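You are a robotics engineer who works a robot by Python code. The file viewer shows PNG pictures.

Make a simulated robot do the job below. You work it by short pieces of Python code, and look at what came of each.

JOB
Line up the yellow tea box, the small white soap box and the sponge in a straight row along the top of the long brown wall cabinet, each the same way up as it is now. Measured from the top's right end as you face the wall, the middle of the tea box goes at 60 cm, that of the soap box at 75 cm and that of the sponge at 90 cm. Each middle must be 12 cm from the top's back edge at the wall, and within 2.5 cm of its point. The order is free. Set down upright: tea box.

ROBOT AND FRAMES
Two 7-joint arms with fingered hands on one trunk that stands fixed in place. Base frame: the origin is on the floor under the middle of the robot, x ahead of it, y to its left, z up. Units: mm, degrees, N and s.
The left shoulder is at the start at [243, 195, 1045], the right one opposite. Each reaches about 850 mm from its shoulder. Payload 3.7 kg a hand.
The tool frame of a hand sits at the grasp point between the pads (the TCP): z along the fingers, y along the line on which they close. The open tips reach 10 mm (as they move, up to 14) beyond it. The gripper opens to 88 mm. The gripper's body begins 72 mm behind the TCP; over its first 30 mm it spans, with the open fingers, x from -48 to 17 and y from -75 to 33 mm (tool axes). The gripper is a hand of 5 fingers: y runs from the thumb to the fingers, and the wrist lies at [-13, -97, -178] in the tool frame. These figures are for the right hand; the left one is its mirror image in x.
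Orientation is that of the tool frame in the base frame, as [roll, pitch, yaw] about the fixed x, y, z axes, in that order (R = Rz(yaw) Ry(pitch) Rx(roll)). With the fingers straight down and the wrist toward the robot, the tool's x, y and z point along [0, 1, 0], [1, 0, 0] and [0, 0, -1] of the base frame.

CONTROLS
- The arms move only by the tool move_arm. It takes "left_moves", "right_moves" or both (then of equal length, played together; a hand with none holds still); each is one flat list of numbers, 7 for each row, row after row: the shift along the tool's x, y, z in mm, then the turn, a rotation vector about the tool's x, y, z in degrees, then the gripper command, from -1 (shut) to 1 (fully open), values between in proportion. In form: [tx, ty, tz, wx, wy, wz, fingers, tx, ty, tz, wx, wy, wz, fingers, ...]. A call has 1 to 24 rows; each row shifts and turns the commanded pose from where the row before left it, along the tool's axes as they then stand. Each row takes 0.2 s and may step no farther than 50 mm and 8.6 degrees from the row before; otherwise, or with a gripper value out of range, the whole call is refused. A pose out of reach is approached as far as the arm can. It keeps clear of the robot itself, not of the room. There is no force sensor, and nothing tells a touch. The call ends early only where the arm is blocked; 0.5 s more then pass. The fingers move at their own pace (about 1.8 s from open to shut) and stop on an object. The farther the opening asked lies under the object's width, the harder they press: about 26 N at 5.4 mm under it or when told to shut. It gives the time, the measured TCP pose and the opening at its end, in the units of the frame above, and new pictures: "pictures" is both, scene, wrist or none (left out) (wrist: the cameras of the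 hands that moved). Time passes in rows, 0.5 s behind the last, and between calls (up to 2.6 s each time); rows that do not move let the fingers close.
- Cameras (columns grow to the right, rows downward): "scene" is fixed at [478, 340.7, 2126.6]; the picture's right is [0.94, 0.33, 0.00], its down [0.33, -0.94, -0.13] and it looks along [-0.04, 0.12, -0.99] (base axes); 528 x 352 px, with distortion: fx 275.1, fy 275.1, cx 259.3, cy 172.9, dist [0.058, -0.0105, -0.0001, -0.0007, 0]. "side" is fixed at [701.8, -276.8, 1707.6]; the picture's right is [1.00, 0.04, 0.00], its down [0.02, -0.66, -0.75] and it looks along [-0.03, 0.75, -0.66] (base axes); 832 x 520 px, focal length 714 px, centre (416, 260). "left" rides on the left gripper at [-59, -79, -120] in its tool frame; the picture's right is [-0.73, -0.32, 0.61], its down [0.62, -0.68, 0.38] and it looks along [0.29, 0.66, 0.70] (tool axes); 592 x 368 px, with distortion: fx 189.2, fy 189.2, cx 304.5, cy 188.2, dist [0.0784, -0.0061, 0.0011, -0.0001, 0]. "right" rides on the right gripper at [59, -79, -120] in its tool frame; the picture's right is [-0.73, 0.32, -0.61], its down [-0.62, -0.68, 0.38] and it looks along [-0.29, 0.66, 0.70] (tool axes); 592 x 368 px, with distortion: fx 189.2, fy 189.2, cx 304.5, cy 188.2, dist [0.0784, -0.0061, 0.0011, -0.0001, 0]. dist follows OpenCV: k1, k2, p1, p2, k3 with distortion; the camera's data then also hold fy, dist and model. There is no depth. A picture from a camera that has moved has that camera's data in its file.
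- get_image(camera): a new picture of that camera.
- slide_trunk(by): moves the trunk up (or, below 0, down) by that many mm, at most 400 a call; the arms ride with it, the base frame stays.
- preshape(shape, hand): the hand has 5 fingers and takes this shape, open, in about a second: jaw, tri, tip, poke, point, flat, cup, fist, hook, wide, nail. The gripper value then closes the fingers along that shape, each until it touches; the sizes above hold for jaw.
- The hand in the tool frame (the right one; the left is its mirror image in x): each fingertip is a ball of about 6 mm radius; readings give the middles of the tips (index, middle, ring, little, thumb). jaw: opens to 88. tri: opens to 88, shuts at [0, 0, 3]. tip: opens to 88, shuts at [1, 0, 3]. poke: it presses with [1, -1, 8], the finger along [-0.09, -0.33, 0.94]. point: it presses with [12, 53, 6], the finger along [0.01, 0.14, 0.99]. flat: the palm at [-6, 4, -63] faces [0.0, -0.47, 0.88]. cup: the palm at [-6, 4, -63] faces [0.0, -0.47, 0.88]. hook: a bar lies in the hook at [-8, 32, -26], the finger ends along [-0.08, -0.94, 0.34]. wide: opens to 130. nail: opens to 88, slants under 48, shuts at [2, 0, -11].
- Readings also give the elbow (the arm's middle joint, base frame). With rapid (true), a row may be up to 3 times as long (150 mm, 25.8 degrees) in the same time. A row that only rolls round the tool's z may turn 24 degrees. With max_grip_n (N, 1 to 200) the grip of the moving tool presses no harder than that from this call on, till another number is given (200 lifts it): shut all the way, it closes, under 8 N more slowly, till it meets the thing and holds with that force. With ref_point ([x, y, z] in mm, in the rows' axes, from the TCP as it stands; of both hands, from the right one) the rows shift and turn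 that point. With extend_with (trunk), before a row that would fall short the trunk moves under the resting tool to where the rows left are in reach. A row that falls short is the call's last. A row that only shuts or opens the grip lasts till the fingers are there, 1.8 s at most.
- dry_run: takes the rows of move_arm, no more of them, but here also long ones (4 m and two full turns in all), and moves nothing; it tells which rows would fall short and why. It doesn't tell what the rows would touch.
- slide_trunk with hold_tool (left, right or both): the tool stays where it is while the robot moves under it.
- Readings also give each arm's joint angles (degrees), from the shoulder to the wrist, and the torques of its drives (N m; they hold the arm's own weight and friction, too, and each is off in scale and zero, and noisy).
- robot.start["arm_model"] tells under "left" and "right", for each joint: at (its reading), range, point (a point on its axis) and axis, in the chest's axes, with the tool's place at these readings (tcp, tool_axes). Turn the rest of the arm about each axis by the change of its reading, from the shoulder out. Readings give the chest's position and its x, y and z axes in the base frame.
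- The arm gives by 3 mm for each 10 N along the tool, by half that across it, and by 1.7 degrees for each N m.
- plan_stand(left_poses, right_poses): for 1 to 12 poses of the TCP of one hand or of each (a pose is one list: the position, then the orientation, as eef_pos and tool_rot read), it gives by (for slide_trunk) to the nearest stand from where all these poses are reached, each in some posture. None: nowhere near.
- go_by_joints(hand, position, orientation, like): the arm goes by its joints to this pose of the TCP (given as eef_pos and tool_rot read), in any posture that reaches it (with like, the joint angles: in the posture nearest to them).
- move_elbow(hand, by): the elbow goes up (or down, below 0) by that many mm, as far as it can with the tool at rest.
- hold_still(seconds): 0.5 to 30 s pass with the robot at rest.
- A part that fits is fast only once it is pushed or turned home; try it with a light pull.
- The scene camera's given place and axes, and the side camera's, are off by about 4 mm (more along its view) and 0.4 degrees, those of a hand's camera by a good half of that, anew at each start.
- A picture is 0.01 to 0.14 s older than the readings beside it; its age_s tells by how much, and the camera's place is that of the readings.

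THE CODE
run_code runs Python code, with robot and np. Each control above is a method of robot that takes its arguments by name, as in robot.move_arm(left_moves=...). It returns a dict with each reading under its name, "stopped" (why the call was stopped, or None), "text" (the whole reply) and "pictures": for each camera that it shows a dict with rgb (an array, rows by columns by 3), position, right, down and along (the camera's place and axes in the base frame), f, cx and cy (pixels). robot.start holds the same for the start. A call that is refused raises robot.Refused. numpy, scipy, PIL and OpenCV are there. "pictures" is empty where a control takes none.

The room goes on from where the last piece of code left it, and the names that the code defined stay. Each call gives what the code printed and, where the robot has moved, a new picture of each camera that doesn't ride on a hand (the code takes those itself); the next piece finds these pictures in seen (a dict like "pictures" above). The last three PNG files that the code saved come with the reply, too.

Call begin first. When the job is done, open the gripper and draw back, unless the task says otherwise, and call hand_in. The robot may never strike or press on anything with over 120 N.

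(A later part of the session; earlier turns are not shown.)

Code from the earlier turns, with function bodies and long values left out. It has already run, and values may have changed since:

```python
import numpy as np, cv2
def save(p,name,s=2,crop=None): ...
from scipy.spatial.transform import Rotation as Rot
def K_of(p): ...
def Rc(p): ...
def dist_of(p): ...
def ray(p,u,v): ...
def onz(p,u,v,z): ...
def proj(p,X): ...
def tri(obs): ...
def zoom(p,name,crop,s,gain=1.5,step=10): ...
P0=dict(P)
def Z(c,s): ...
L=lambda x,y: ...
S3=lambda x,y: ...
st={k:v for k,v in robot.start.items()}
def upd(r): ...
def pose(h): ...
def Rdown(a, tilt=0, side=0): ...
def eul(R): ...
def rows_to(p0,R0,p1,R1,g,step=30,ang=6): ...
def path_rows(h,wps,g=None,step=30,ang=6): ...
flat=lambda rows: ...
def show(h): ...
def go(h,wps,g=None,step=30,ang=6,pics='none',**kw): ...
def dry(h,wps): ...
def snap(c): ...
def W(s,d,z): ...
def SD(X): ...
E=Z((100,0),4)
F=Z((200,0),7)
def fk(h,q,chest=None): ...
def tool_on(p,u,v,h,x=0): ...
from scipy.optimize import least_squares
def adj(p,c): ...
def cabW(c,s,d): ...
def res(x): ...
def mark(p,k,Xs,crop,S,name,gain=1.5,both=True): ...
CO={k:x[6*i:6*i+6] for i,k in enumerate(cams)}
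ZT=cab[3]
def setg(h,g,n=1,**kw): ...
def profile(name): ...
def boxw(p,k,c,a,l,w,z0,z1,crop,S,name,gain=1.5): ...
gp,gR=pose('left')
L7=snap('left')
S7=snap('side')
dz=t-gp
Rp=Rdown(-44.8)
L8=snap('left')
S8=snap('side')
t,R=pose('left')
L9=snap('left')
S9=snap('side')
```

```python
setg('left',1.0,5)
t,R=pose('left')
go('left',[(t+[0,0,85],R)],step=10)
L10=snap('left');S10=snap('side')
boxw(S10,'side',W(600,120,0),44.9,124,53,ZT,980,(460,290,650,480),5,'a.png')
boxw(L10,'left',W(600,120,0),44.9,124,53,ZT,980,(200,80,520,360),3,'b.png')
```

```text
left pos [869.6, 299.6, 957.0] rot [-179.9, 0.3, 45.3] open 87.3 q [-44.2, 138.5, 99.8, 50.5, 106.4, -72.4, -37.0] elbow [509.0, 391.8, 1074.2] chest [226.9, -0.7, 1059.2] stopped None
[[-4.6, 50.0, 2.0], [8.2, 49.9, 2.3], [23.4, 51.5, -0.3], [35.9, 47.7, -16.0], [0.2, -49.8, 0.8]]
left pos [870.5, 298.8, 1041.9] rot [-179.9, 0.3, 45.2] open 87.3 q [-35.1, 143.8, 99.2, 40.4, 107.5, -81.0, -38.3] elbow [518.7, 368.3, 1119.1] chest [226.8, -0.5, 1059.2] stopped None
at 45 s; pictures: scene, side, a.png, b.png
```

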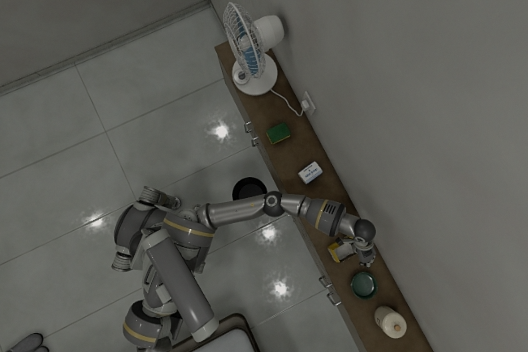

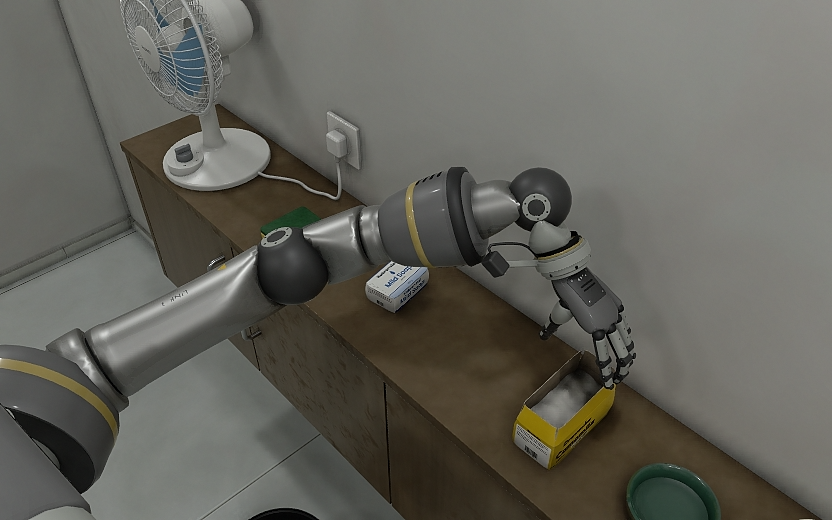

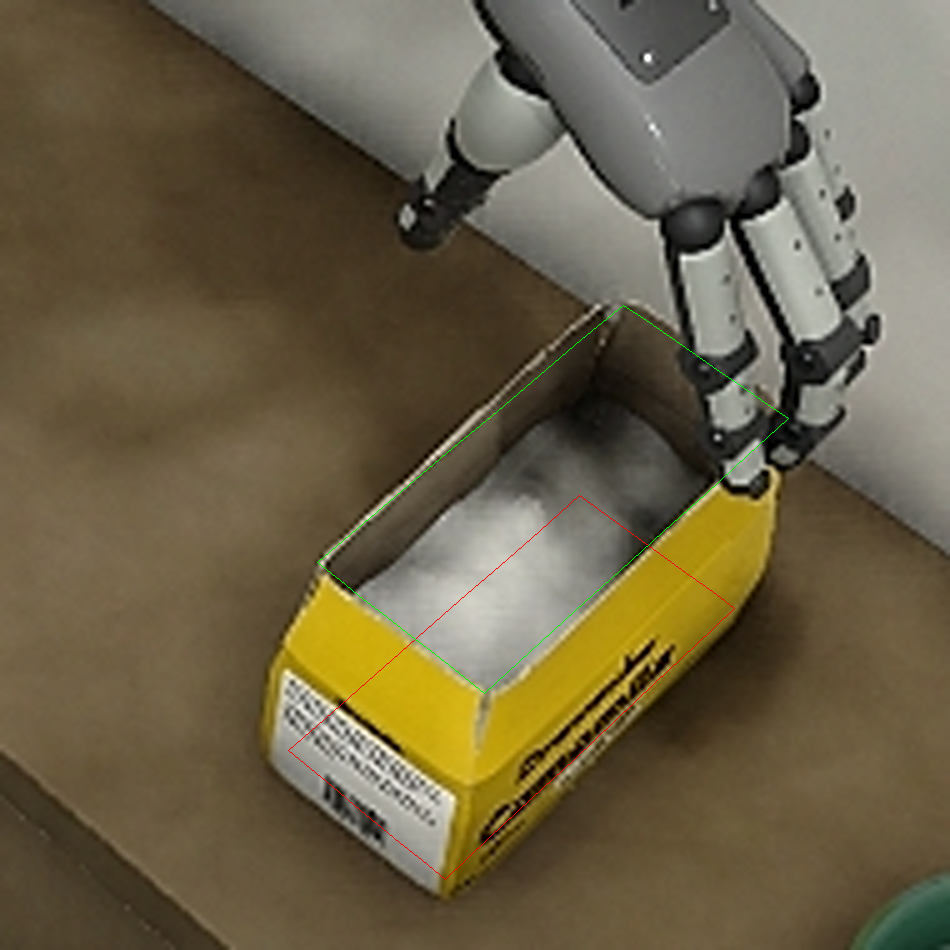

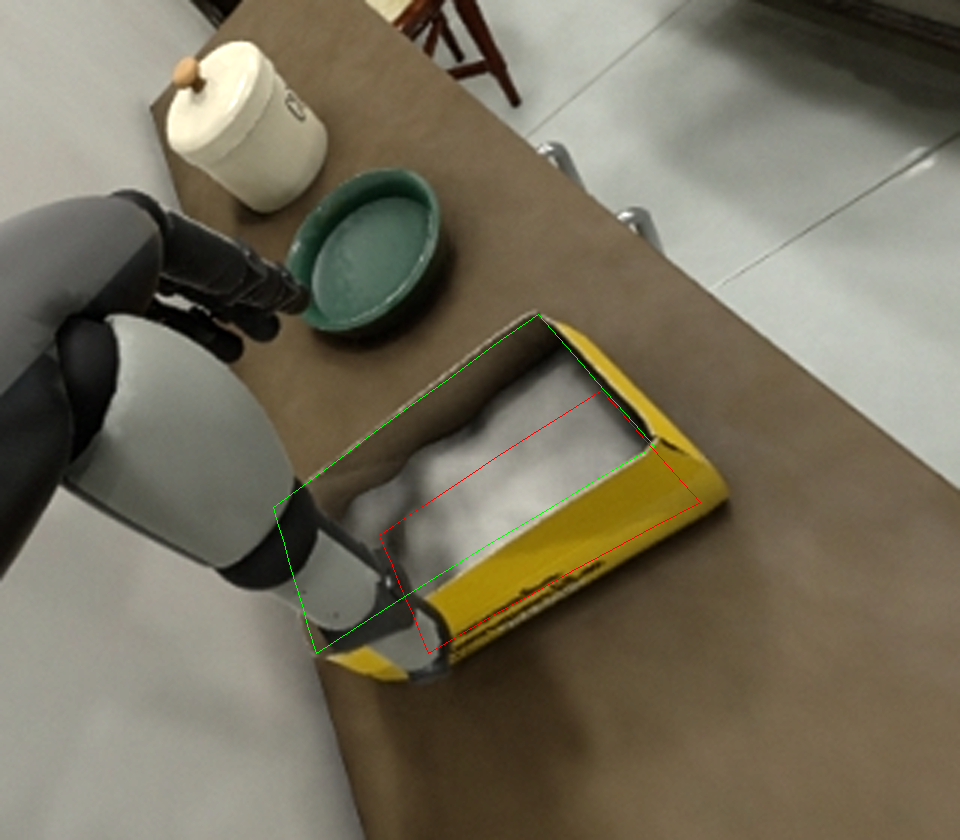

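```python
so=np.array([634.4,554.0]);Rs=Rdown(-34)
dry('left',[(W(760,140,1040),Rdown(-42)),((*so,1010),Rs),((*so,916),Rs),((*so,945),Rs),(W(750,120,945),Rdown(-45)),(W(750,120,916),Rdown(-45))])
go('left',[(W(760,140,1040),Rdown(-42)),((*so,1010),Rs)],step=25)
go('left',[((*so,975),Rs)],step=10)
L11=snap('left');S11=snap('side')
boxw(S11,'side',so,56,92,57,ZT,933,(330,190,480,330),6,'a.png')
boxw(L11,'left',so,56,92,57,ZT,933,(240,140,460,340),4,'b.png')
```

```text
every row is in reach
left fingertips at the last pose, as now bent (base frame): [[798.0, 369.0, 913.0], [808.0, 378.0, 913.0], [819.0, 388.0, 916.0], [826.0, 399.0, 932.0], [731.0, 443.0, 914.0]]
left pos [634.7, 554.4, 1010.0] rot [179.9, -0.1, 55.9] open 87.3 q [-31.5, 94.3, 97.6, 73.4, 110.2, -87.4, -42.4] elbow [296.1, 521.7, 1065.1] chest [228.7, 0.4, 1058.0] stopped None
left pos [635.7, 554.0, 974.0] rot [179.9, 0.0, 55.9] open 87.3 q [-33.9, 92.1, 94.1, 75.9, 112.2, -81.9, -44.3] elbow [285.8, 527.7, 1056.9] chest [228.6, 0.5, 1058.1] stopped None
at 49 s; pictures: scene, side, a.png, b.png
```

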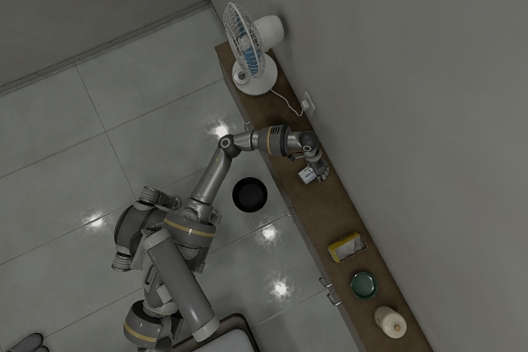

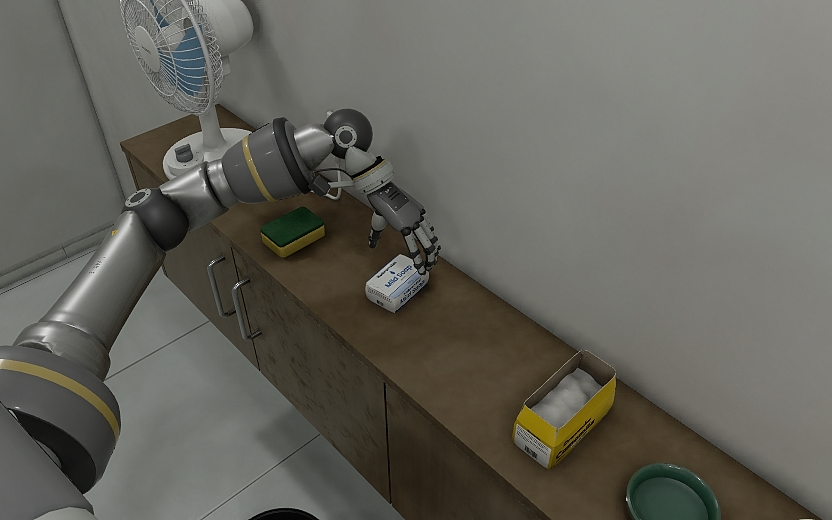

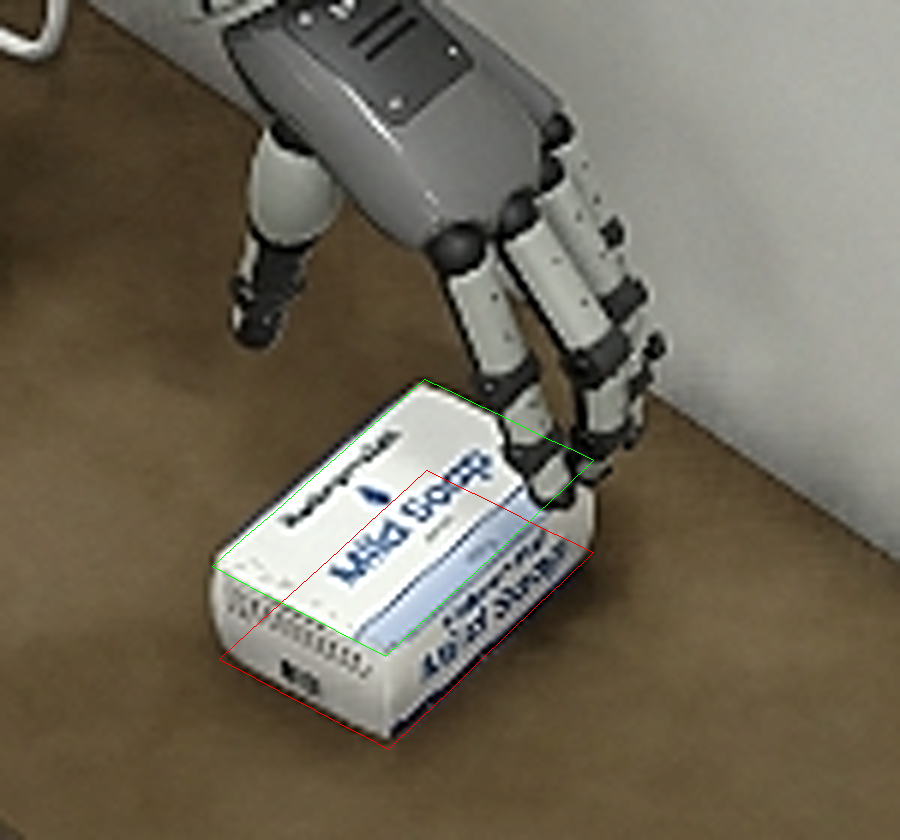

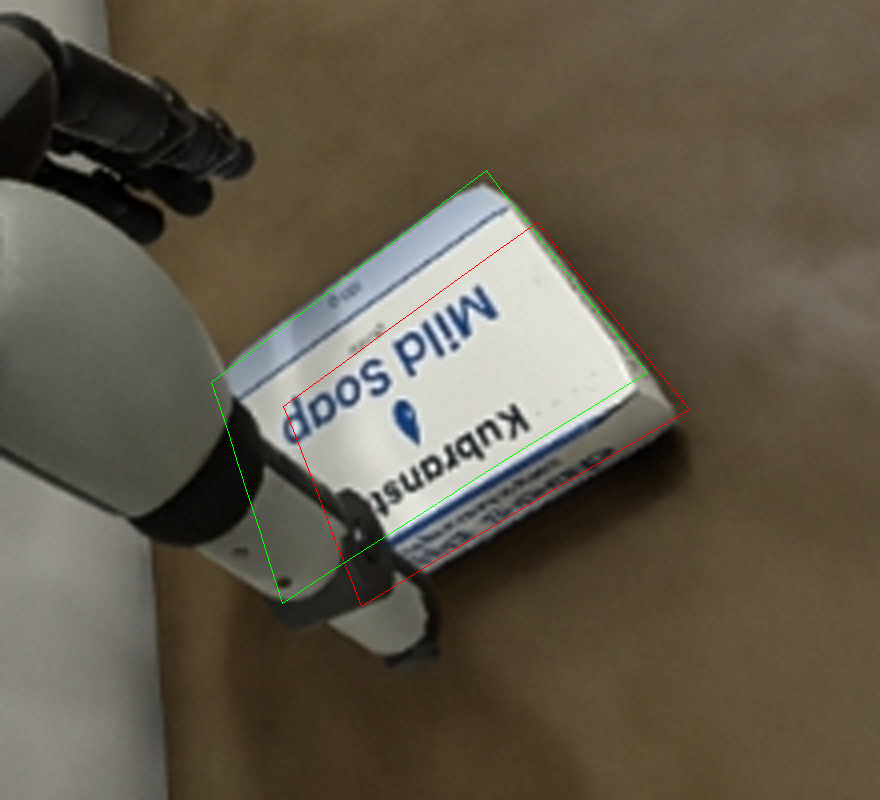

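```python
sg=so+np.array([-1.5,0.5])
go('left',[((*sg,930),Rs)],step=10)
go('left',[((*sg,918),Rs)],step=5)
setg('left',-1,1,max_grip_n=10)
upd(robot.hold_still(seconds=1.5));show('left');print(st['left_fingertips'])
gp,gR=pose('left')
La=snap('left')
boxw(La,'left',so,56,92,57,ZT,933,(220,100,460,320),4,'a.png')
go('left',[(gp+[0,0,22],gR)],step=5)
L12=snap('left');S12=snap('side');t,R=pose('left');dz=t-gp
boxw(S12,'side',so+dz[:2],56,92,57,ZT+dz[2],933+dz[2],(330,190,480,330),6,'c.png')
boxw(L12,'left',so+dz[:2],56,92,57,ZT+dz[2],933+dz[2],(220,100,460,320),4,'b.png')
```

```text
left pos [632.5, 554.4, 930.6] rot [179.7, 0.0, 55.7] open 87.3 q [-36.7, 89.6, 89.4, 78.7, 114.4, -75.1, -47.0] elbow [271.8, 531.8, 1050.4] chest [228.6, 0.5, 1058.0] stopped None
left pos [633.3, 554.6, 917.4] rot [-179.4, 0.1, 56.4] open 87.3 q [-37.4, 89.4, 88.0, 79.2, 114.3, -73.4, -47.0] elbow [267.9, 526.4, 1047.8] chest [228.7, 0.5, 1058.0] stopped None
left pos [633.1, 554.9, 917.6] rot [-179.4, 0.0, 56.4] open 56.9 q [-37.4, 89.4, 88.0, 79.2, 114.3, -73.3, -47.0] elbow [267.9, 526.4, 1047.8] chest [228.5, 0.5, 1058.1] stopped None
[[-4.6, 34.3, 4.3], [9.1, 34.1, 4.2], [22.9, 33.7, 0.8], [35.6, 35.5, -10.0], [-1.9, -35.7, 2.7]]
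left pos [633.2, 554.9, 917.5] rot [-179.5, 0.1, 56.5] open 57.1 q [-37.4, 89.4, 88.0, 79.1, 114.3, -73.3, -47.0] elbow [267.9, 526.4, 1047.8] chest [228.6, 0.5, 1058.1] stopped None
[[-5.3, 33.9, 3.4], [9.1, 34.1, 4.2], [22.9, 33.7, 0.8], [35.6, 37.3, -10.9], [0.0, -35.3, 2.8]]
left pos [633.3, 554.0, 938.2] rot [-179.5, 0.0, 56.4] open 57.1 q [-35.0, 90.3, 89.3, 78.2, 113.2, -76.7, -45.5] elbow [274.3, 525.8, 1049.7] chest [228.7, 0.5, 1058.0] stopped None
at 57 s; pictures: scene, side, a.png, c.png, b.png
```

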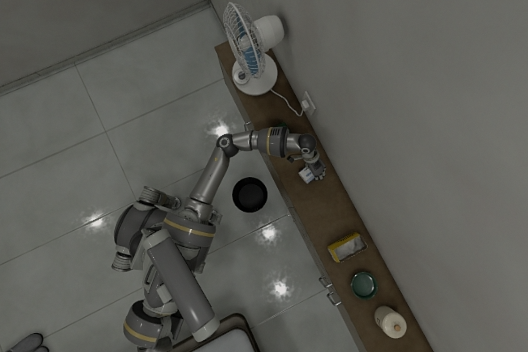

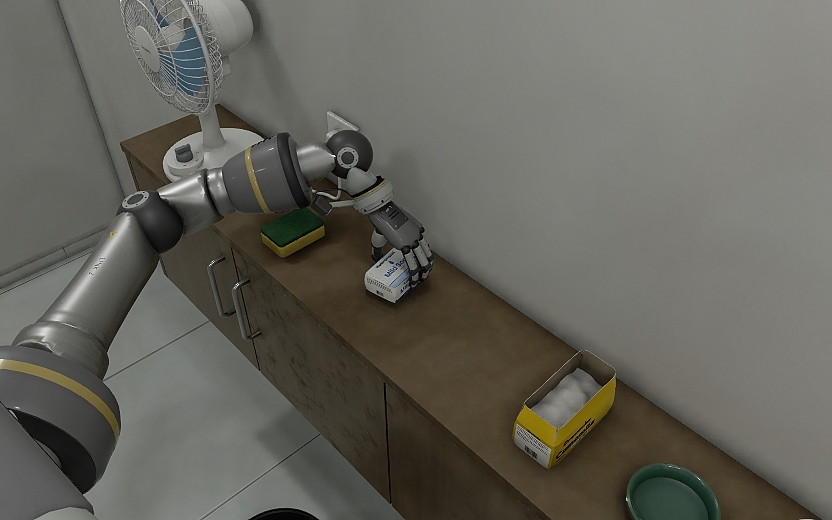

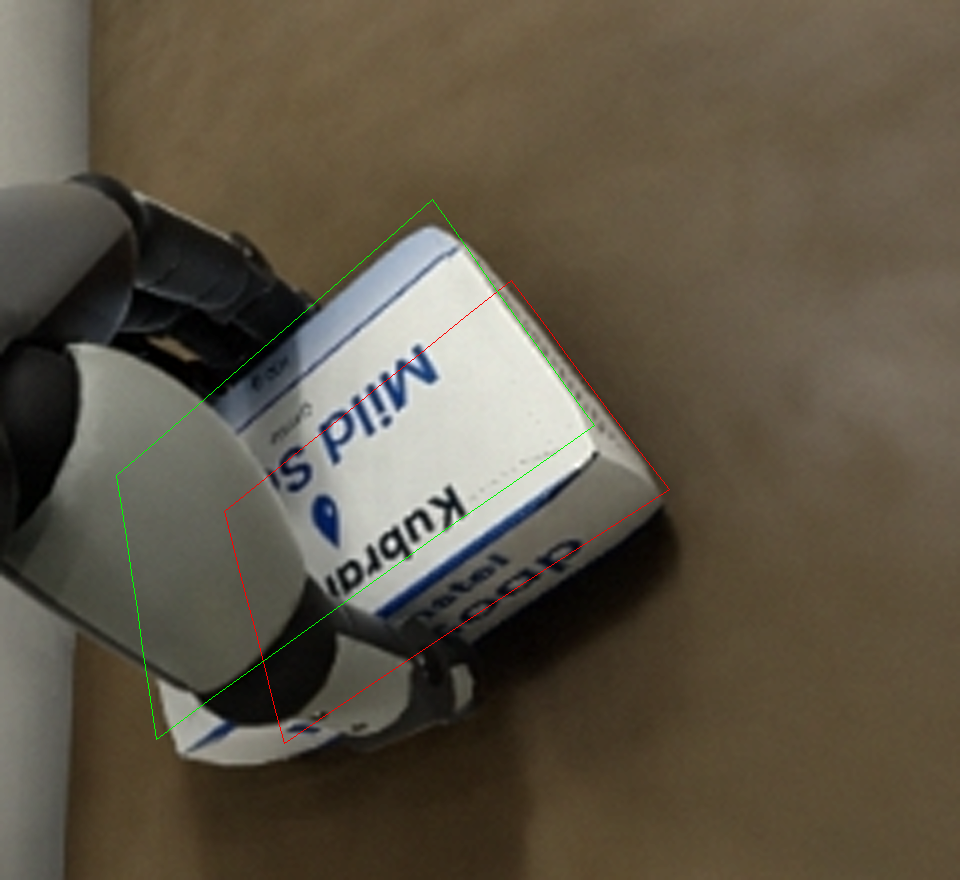

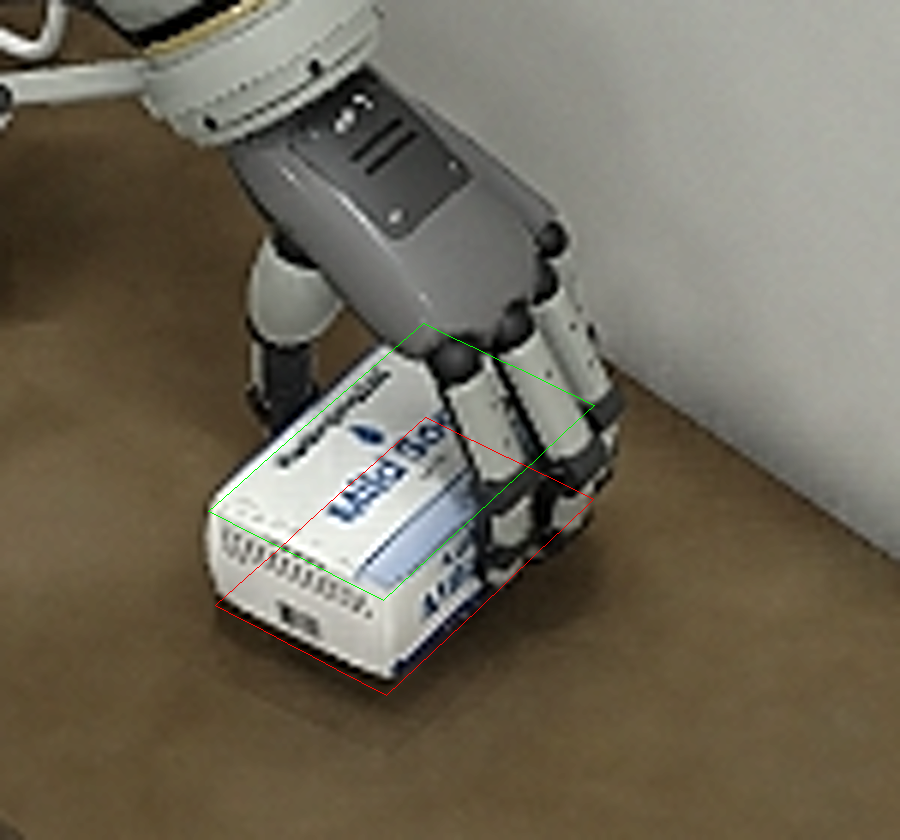

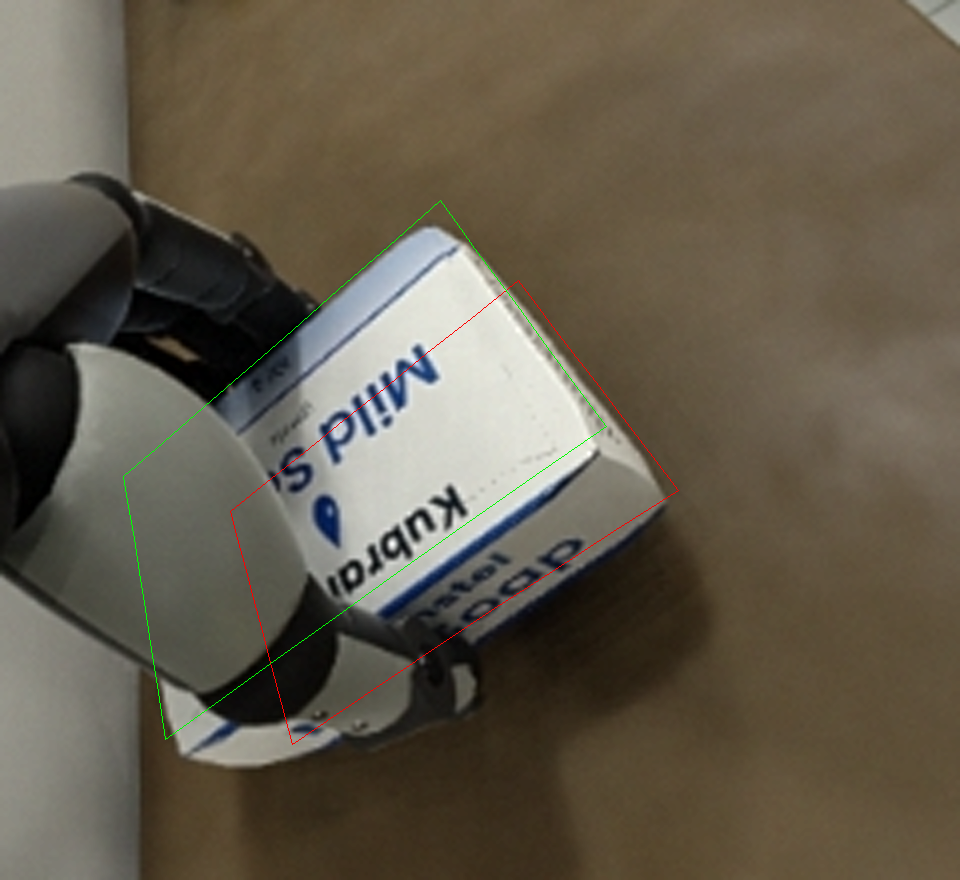

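```python
Rq=Rot.from_euler('z',-11.3,degrees=True).as_matrix()@gR
go('left',[(W(750,120.5,940),Rq)],step=15,ang=3)
go('left',[(W(750,120.5,gp[2]-1),Rq)],step=4)
t,R=pose('left');print(SD(t))
L13=snap('left');S13=snap('side')
boxw(S13,'side',W(750,120,0),44.9,92,57,ZT,933,(420,280,570,420),6,'a.png')
boxw(L13,'left',W(750,120,0),44.9,92,57,ZT,933,(220,100,460,320),4,'b.png')
```

```text
left pos [765.7, 408.9, 941.2] rot [-179.6, 0.3, 45.3] open 57.0 q [-40.0, 113.9, 90.0, 72.2, 114.3, -70.5, -40.6] elbow [403.1, 487.7, 1070.3] chest [227.6, 0.4, 1058.9] stopped None
left pos [764.5, 406.2, 916.2] rot [-179.7, -0.1, 44.8] open 57.0 q [-42.1, 113.0, 88.9, 74.0, 114.7, -67.1, -41.7] elbow [396.3, 489.6, 1063.6] chest [227.3, 0.2, 1059.0] stopped None
[750.12 120.96 916.2 ]
at 62 s; pictures: scene, side, a.png, b.png
```

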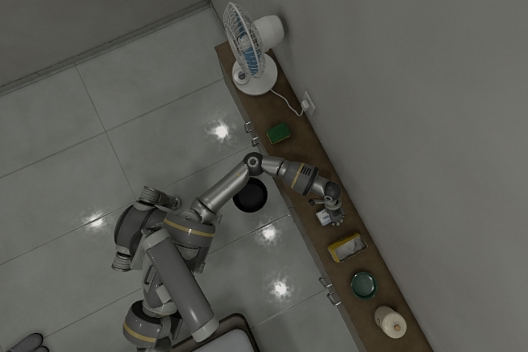

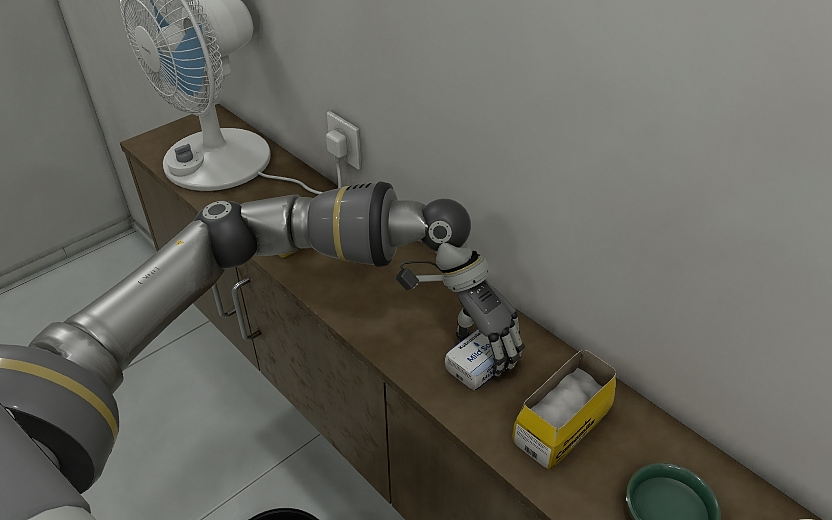

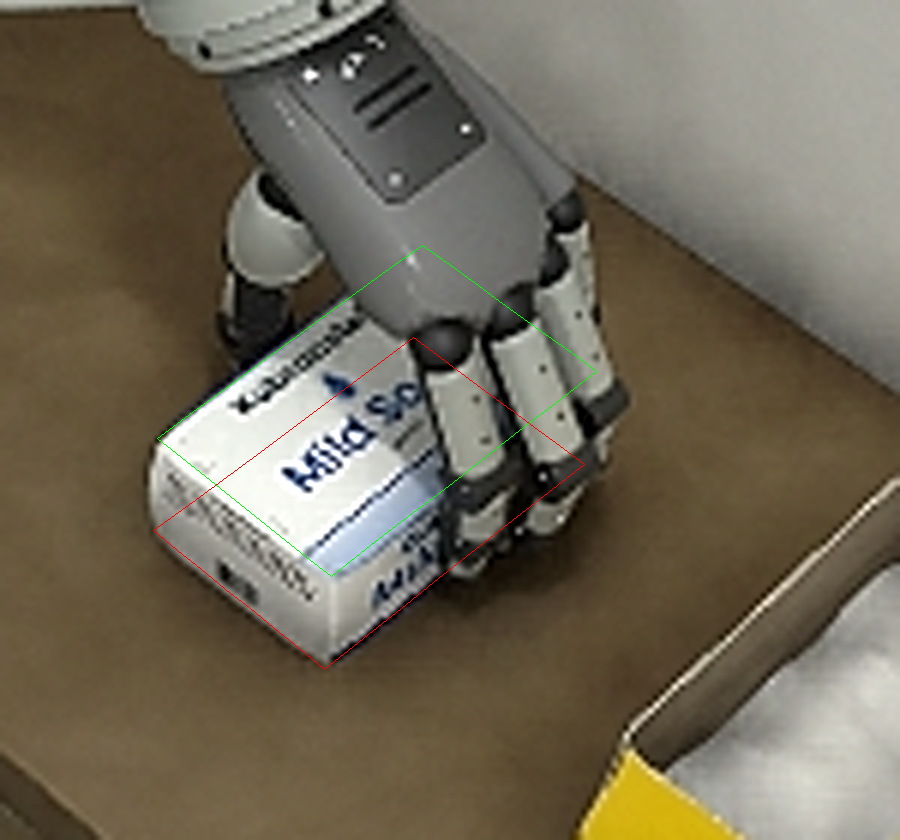

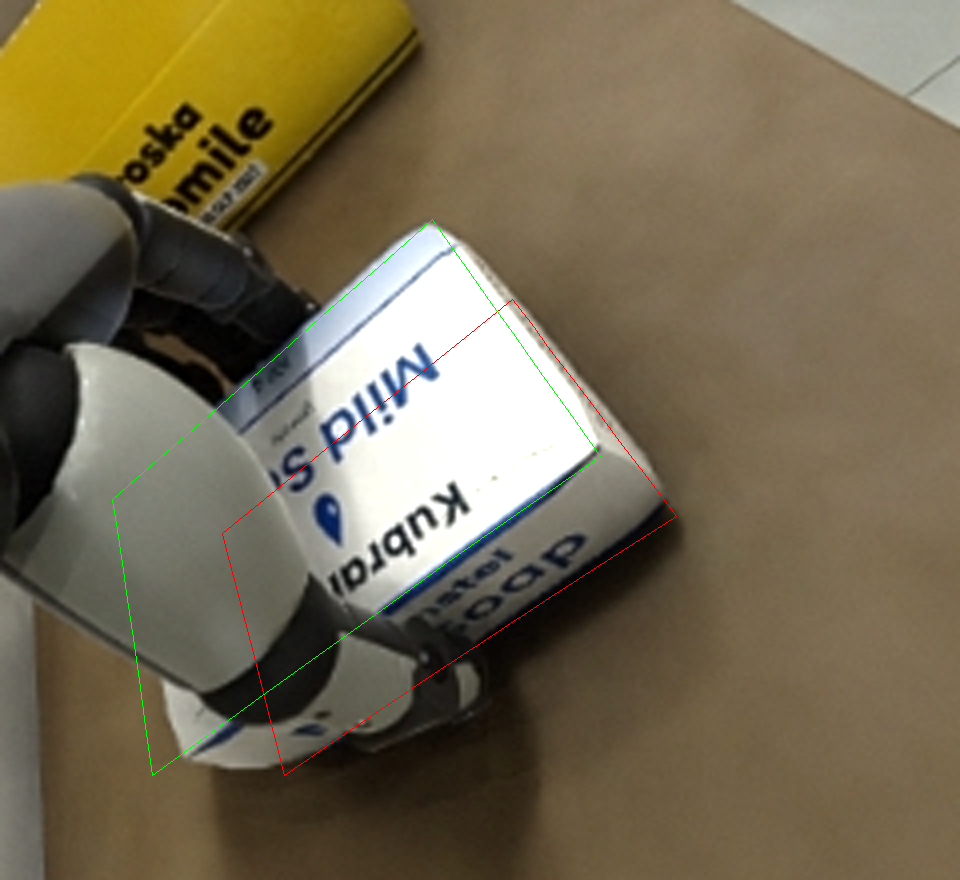

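```python
setg('left',1.0,5)
t,R=pose('left')
go('left',[(t+[0,0,90],R)],step=12)
sA=adj(P0['side'],CO['side']);cA=adj(P0['scene'],CO['scene'])
ring=[(sA,E(*q)) for q in [(340,5),(385,100),(420,210),(443,320),(445,400),(425,445)]]+[(cA,F(*q)) for q in [(212,22),(255,65),(300,150),(350,270),(392,400),(408,480)]]
def rr(v):
    c=W(*v[:3]);a=np.radians(v[3]);n=np.array([np.cos(a)*np.cos(np.radians(v[5])),np.sin(a)*np.cos(np.radians(v[5])),np.sin(np.radians(v[5]))]);e1=np.cross(n,[0,0,1]);e1/=np.linalg.norm(e1);e2=np.cross(n,e1)
    th=np.linspace(0,2*np.pi,3000);X=c+v[4]*(np.outer(np.cos(th),e1)+np.outer(np.sin(th),e2))
    return [np.min(np.linalg.norm(proj(p,X)-uv,axis=1)) for p,uv in ring]+[(v[0]-1470)/5,(v[2]-1169)/5,v[5]/5]
s2=least_squares(rr,[1470,170,1170,225,130,0],diff_step=1e-3,x_scale=[1,1,1,.3,1,.3]);print(s2.x,s2.fun)
sp=np.array([444.9,679.0]);Rg=Rdown(-45)
r=dry('left',[(W(1000,150,1000),Rg),((*sp,965),Rg),((*sp,916),Rg),((*sp,940),Rg),(W(900,120,940),Rg),(W(900,120,916),Rg)])
```

```text
left pos [763.3, 404.9, 916.7] rot [-179.7, 0.0, 45.1] open 87.2 q [-42.2, 112.9, 88.8, 74.2, 114.6, -67.0, -41.6] elbow [396.0, 491.6, 1061.0] chest [227.5, 0.3, 1058.9] stopped None
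[[-5.2, 48.5, 3.6], [8.2, 50.3, 3.1], [23.6, 49.7, 1.1], [35.0, 48.7, -16.8], [-0.1, -50.4, 1.1]]
left pos [763.8, 405.1, 1006.8] rot [-179.6, -0.1, 45.1] open 87.2 q [-33.7, 116.4, 92.3, 68.8, 113.4, -78.3, -38.3] elbow [410.6, 477.5, 1088.7] chest [227.3, 0.2, 1059.0] stopped None
[1468.41  166.08 1169.61  224.53  133.72    1.13] [ 0.41  0.27  0.48  0.16  0.52  0.21  0.18  0.11  0.09  0.16  0.18  0.46
 -0.32  0.12  0.23]
every row is in reach
left fingertips at the last pose, as now bent (base frame): [[691.0, 475.0, 912.0], [701.0, 485.0, 912.0], [712.0, 495.0, 914.0], [719.0, 505.0, 931.0], [624.0, 549.0, 914.0]]
at 66 s; pictures: scene, side
```

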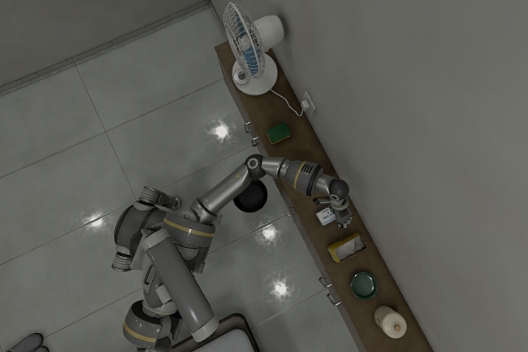

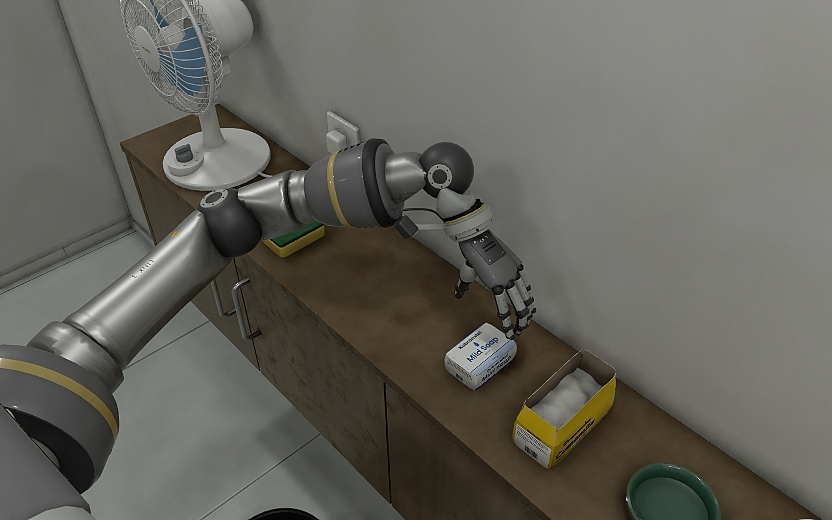

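```python
th=np.linspace(0,2*np.pi,120)
FAN=np.array([W(1468+r_*np.cos(a),d_,1170+r_*np.sin(a)) for r_,d_ in[(136,166),(132,185),(120,200),(100,212),(60,215),(132,147),(115,130)] for a in th])
def clear(h='left'):
    t,R,p=fk(h,st[h+'_joint angles']);e,w=p[3],p[5];out=[]
    for f in np.linspace(0,1,15):
        rad=58 if .3<f<.8 else 45
        out.append(np.min(np.linalg.norm(FAN-(e+f*(w-e)),axis=1))-rad)
    print('fan clearance %.0f'%min(out),'elbow',SD(e),'wrist',SD(w))
go('left',[(W(900,150,1000),Rg),(W(1040,155,955),Rg)],step=20);clear()
go('left',[(W(1110,155,953),Rg)],step=12);clear()
L14=snap('left');S14=snap('side')
boxw(L14,'left',sp,45.3,94,64,ZT,930,(240,140,592,368),3,'b.png')
```

```text
left pos [536.6, 589.0, 954.3] rot [-179.7, -0.1, 45.1] open 87.2 q [-26.4, 80.4, 88.3, 78.8, 115.5, -92.5, -60.5] elbow [218.2, 524.7, 1036.0] chest [227.4, 0.3, 1059.0] stopped None
fan clearance 128 elbow [1222.    421.01 1035.11] wrist [1136.39  141.03 1133.05]
left pos [485.4, 635.8, 953.0] rot [179.9, 0.2, 45.0] open 87.2 q [-25.4, 77.6, 89.8, 70.4, 113.8, -99.7, -69.3] elbow [200.1, 525.7, 1033.9] chest [225.7, -0.7, 1062.0] stopped None
fan clearance 74 elbow [1231.71  434.52 1031.72] wrist [1206.94  143.13 1130.61]
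at 71 s; pictures: scene, side, b.png
```

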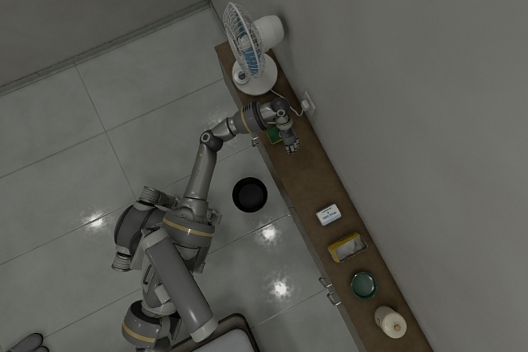

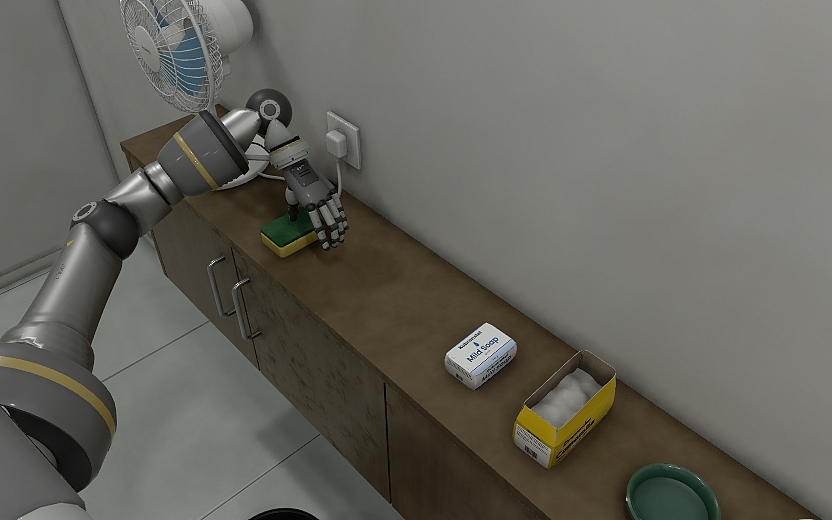

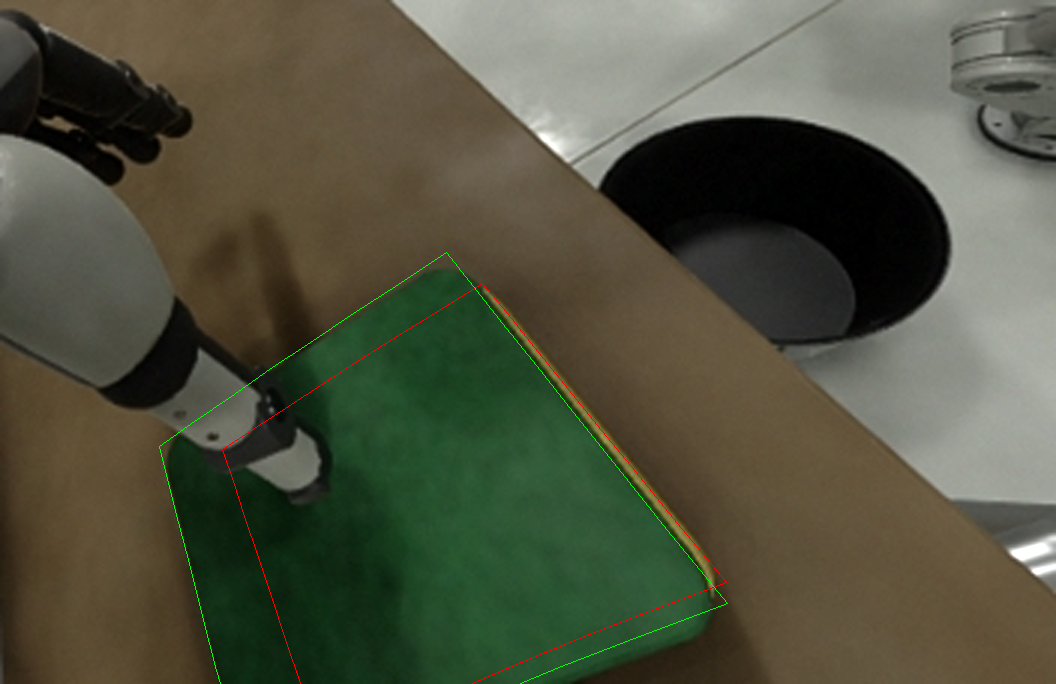

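```python
go('left',[(W(1145,155,949),Rg)],step=8);clear()
go('left',[(W(1170,155,947),Rg)],step=6);clear()
L15=snap('left');S15=snap('side');C15=snap('scene')
sp=W(1170.5,154.6,0)[:2]
boxw(L15,'left',sp,45.3,94,65,ZT,930,(220,120,480,368),4,'b.png')
zoom(C15,'a.png',(210,40,320,170),7)
```

```text
left pos [462.8, 661.1, 948.9] rot [179.9, 0.3, 45.0] open 87.2 q [-24.7, 77.3, 90.4, 64.5, 112.1, -103.3, -74.7] elbow [200.0, 527.2, 1032.1] chest [225.5, -0.8, 1062.1] stopped None
fan clearance 49 elbow [1232.67  435.94 1030.95] wrist [1241.49  142.38 1126.09]
left pos [443.4, 678.8, 947.1] rot [179.5, -0.3, 45.2] open 87.2 q [-24.1, 77.2, 91.5, 60.0, 110.4, -105.8, -78.8] elbow [199.1, 526.7, 1030.0] chest [225.5, -0.7, 1062.1] stopped None
fan clearance 28 elbow [1233.1   436.34 1030.75] wrist [1267.66  144.26 1124.56]
at 74 s; pictures: scene, side, b.png, a.png
```

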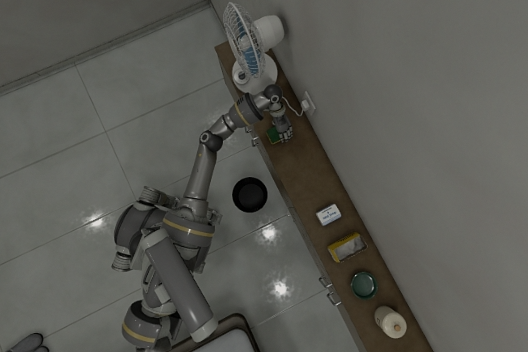

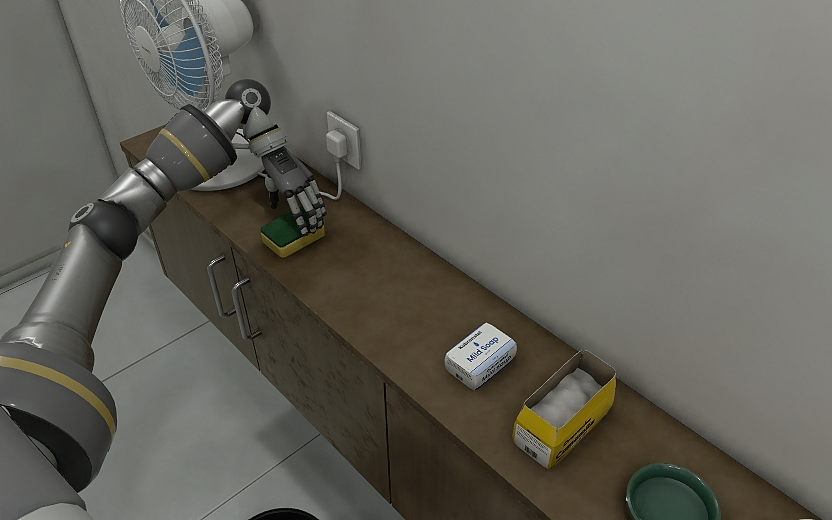

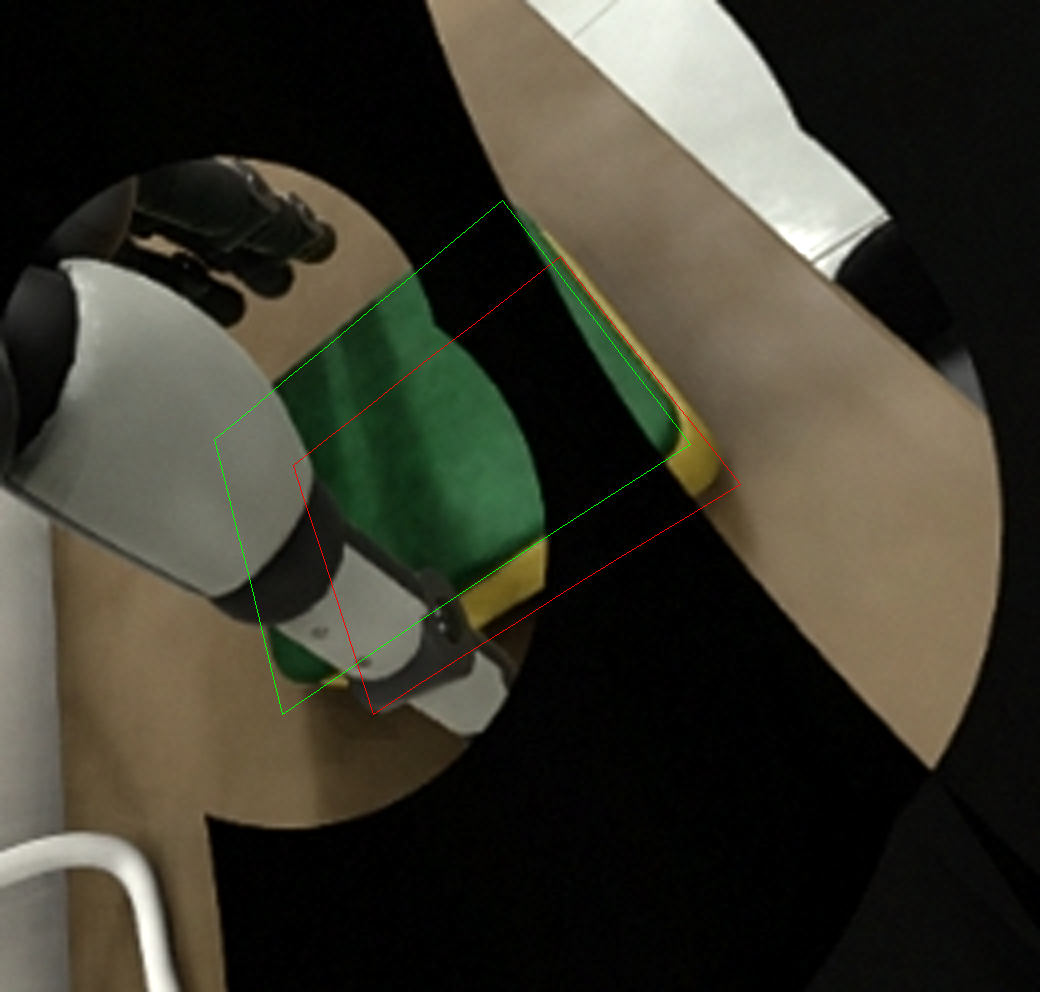

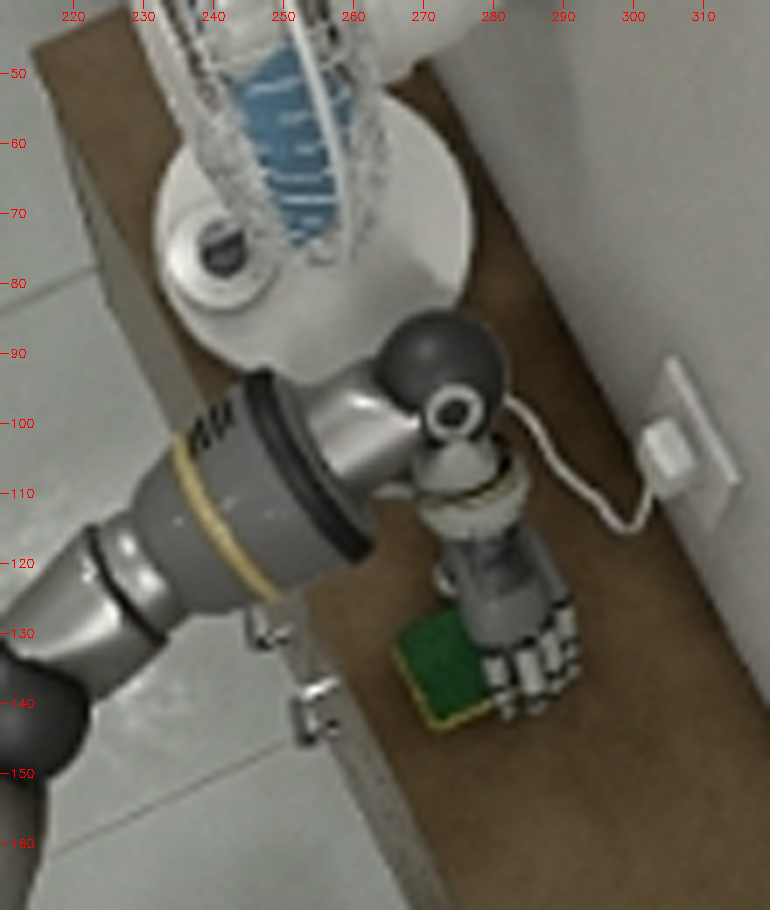

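```python
go('left',[(W(1170,155,917),Rg)],step=6);clear();print(st['left_joint torques'])
setg('left',-1,1,max_grip_n=8)
upd(robot.hold_still(seconds=1.5));show('left');print(st['left_fingertips'])
gp,gR=pose('left');print(SD(gp))
La=snap('left')
boxw(La,'left',sp,45.3,94,65,ZT,930,(220,100,460,340),4,'a.png')
go('left',[(gp+[0,0,17],gR)],step=5);clear()
L16=snap('left');S16=snap('side');t,R=pose('left');dz=t-gp
boxw(S16,'side',sp+dz[:2],45.3,94,65,ZT+dz[2],930+dz[2],(230,150,360,270),7,'c.png')
boxw(L16,'left',sp+dz[:2],45.3,94,65,ZT+dz[2],930+dz[2],(220,100,460,340),4,'b.png')
```

```text
left pos [442.9, 680.5, 916.7] rot [-179.6, 0.1, 44.5] open 87.2 q [-24.2, 75.9, 85.8, 60.9, 112.0, -102.0, -81.5] elbow [194.6, 524.9, 1023.0] chest [225.4, -0.7, 1062.1] stopped None
fan clearance 39 elbow [1236.34  441.17 1024.89] wrist [1265.51  141.87 1094.71]
[2.45, 7.78, 6.31, 2.5, 0.51, 0.06, 0.09]
left pos [442.8, 680.5, 916.8] rot [-179.7, 0.0, 44.5] open 67.7 q [-24.1, 75.8, 85.9, 60.9, 112.0, -102.0, -81.5] elbow [194.6, 524.9, 1023.0] chest [225.5, -0.7, 1062.1] stopped None
[[-5.3, 42.3, 5.4], [9.0, 35.8, 2.6], [23.8, 37.6, -0.5], [35.6, 42.5, -12.8], [0.9, -38.5, 3.1]]
left pos [442.8, 680.4, 916.8] rot [-179.7, 0.0, 44.5] open 57.4 q [-24.1, 75.8, 85.9, 60.9, 112.0, -102.0, -81.5] elbow [194.6, 524.9, 1023.0] chest [225.5, -0.7, 1062.1] stopped None
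[[-4.4, 48.5, 3.1], [10.1, 21.8, 3.4], [22.3, 18.9, 1.7], [36.1, 16.7, -10.0], [-1.6, -39.2, 1.9]]
[1171.43  155.15  916.8 ]
left pos [442.5, 679.5, 932.3] rot [-179.6, 0.1, 44.7] open 40.1 q [-23.4, 76.6, 88.4, 60.4, 110.6, -104.5, -80.2] elbow [199.7, 525.7, 1028.7] chest [225.5, -0.7, 1062.1] stopped None
fan clearance 33 elbow [1234.29  438.22 1027.28] wrist [1266.48  142.76 1110.72]
at 81 s; pictures: scene, side, a.png, c.png, b.png
```

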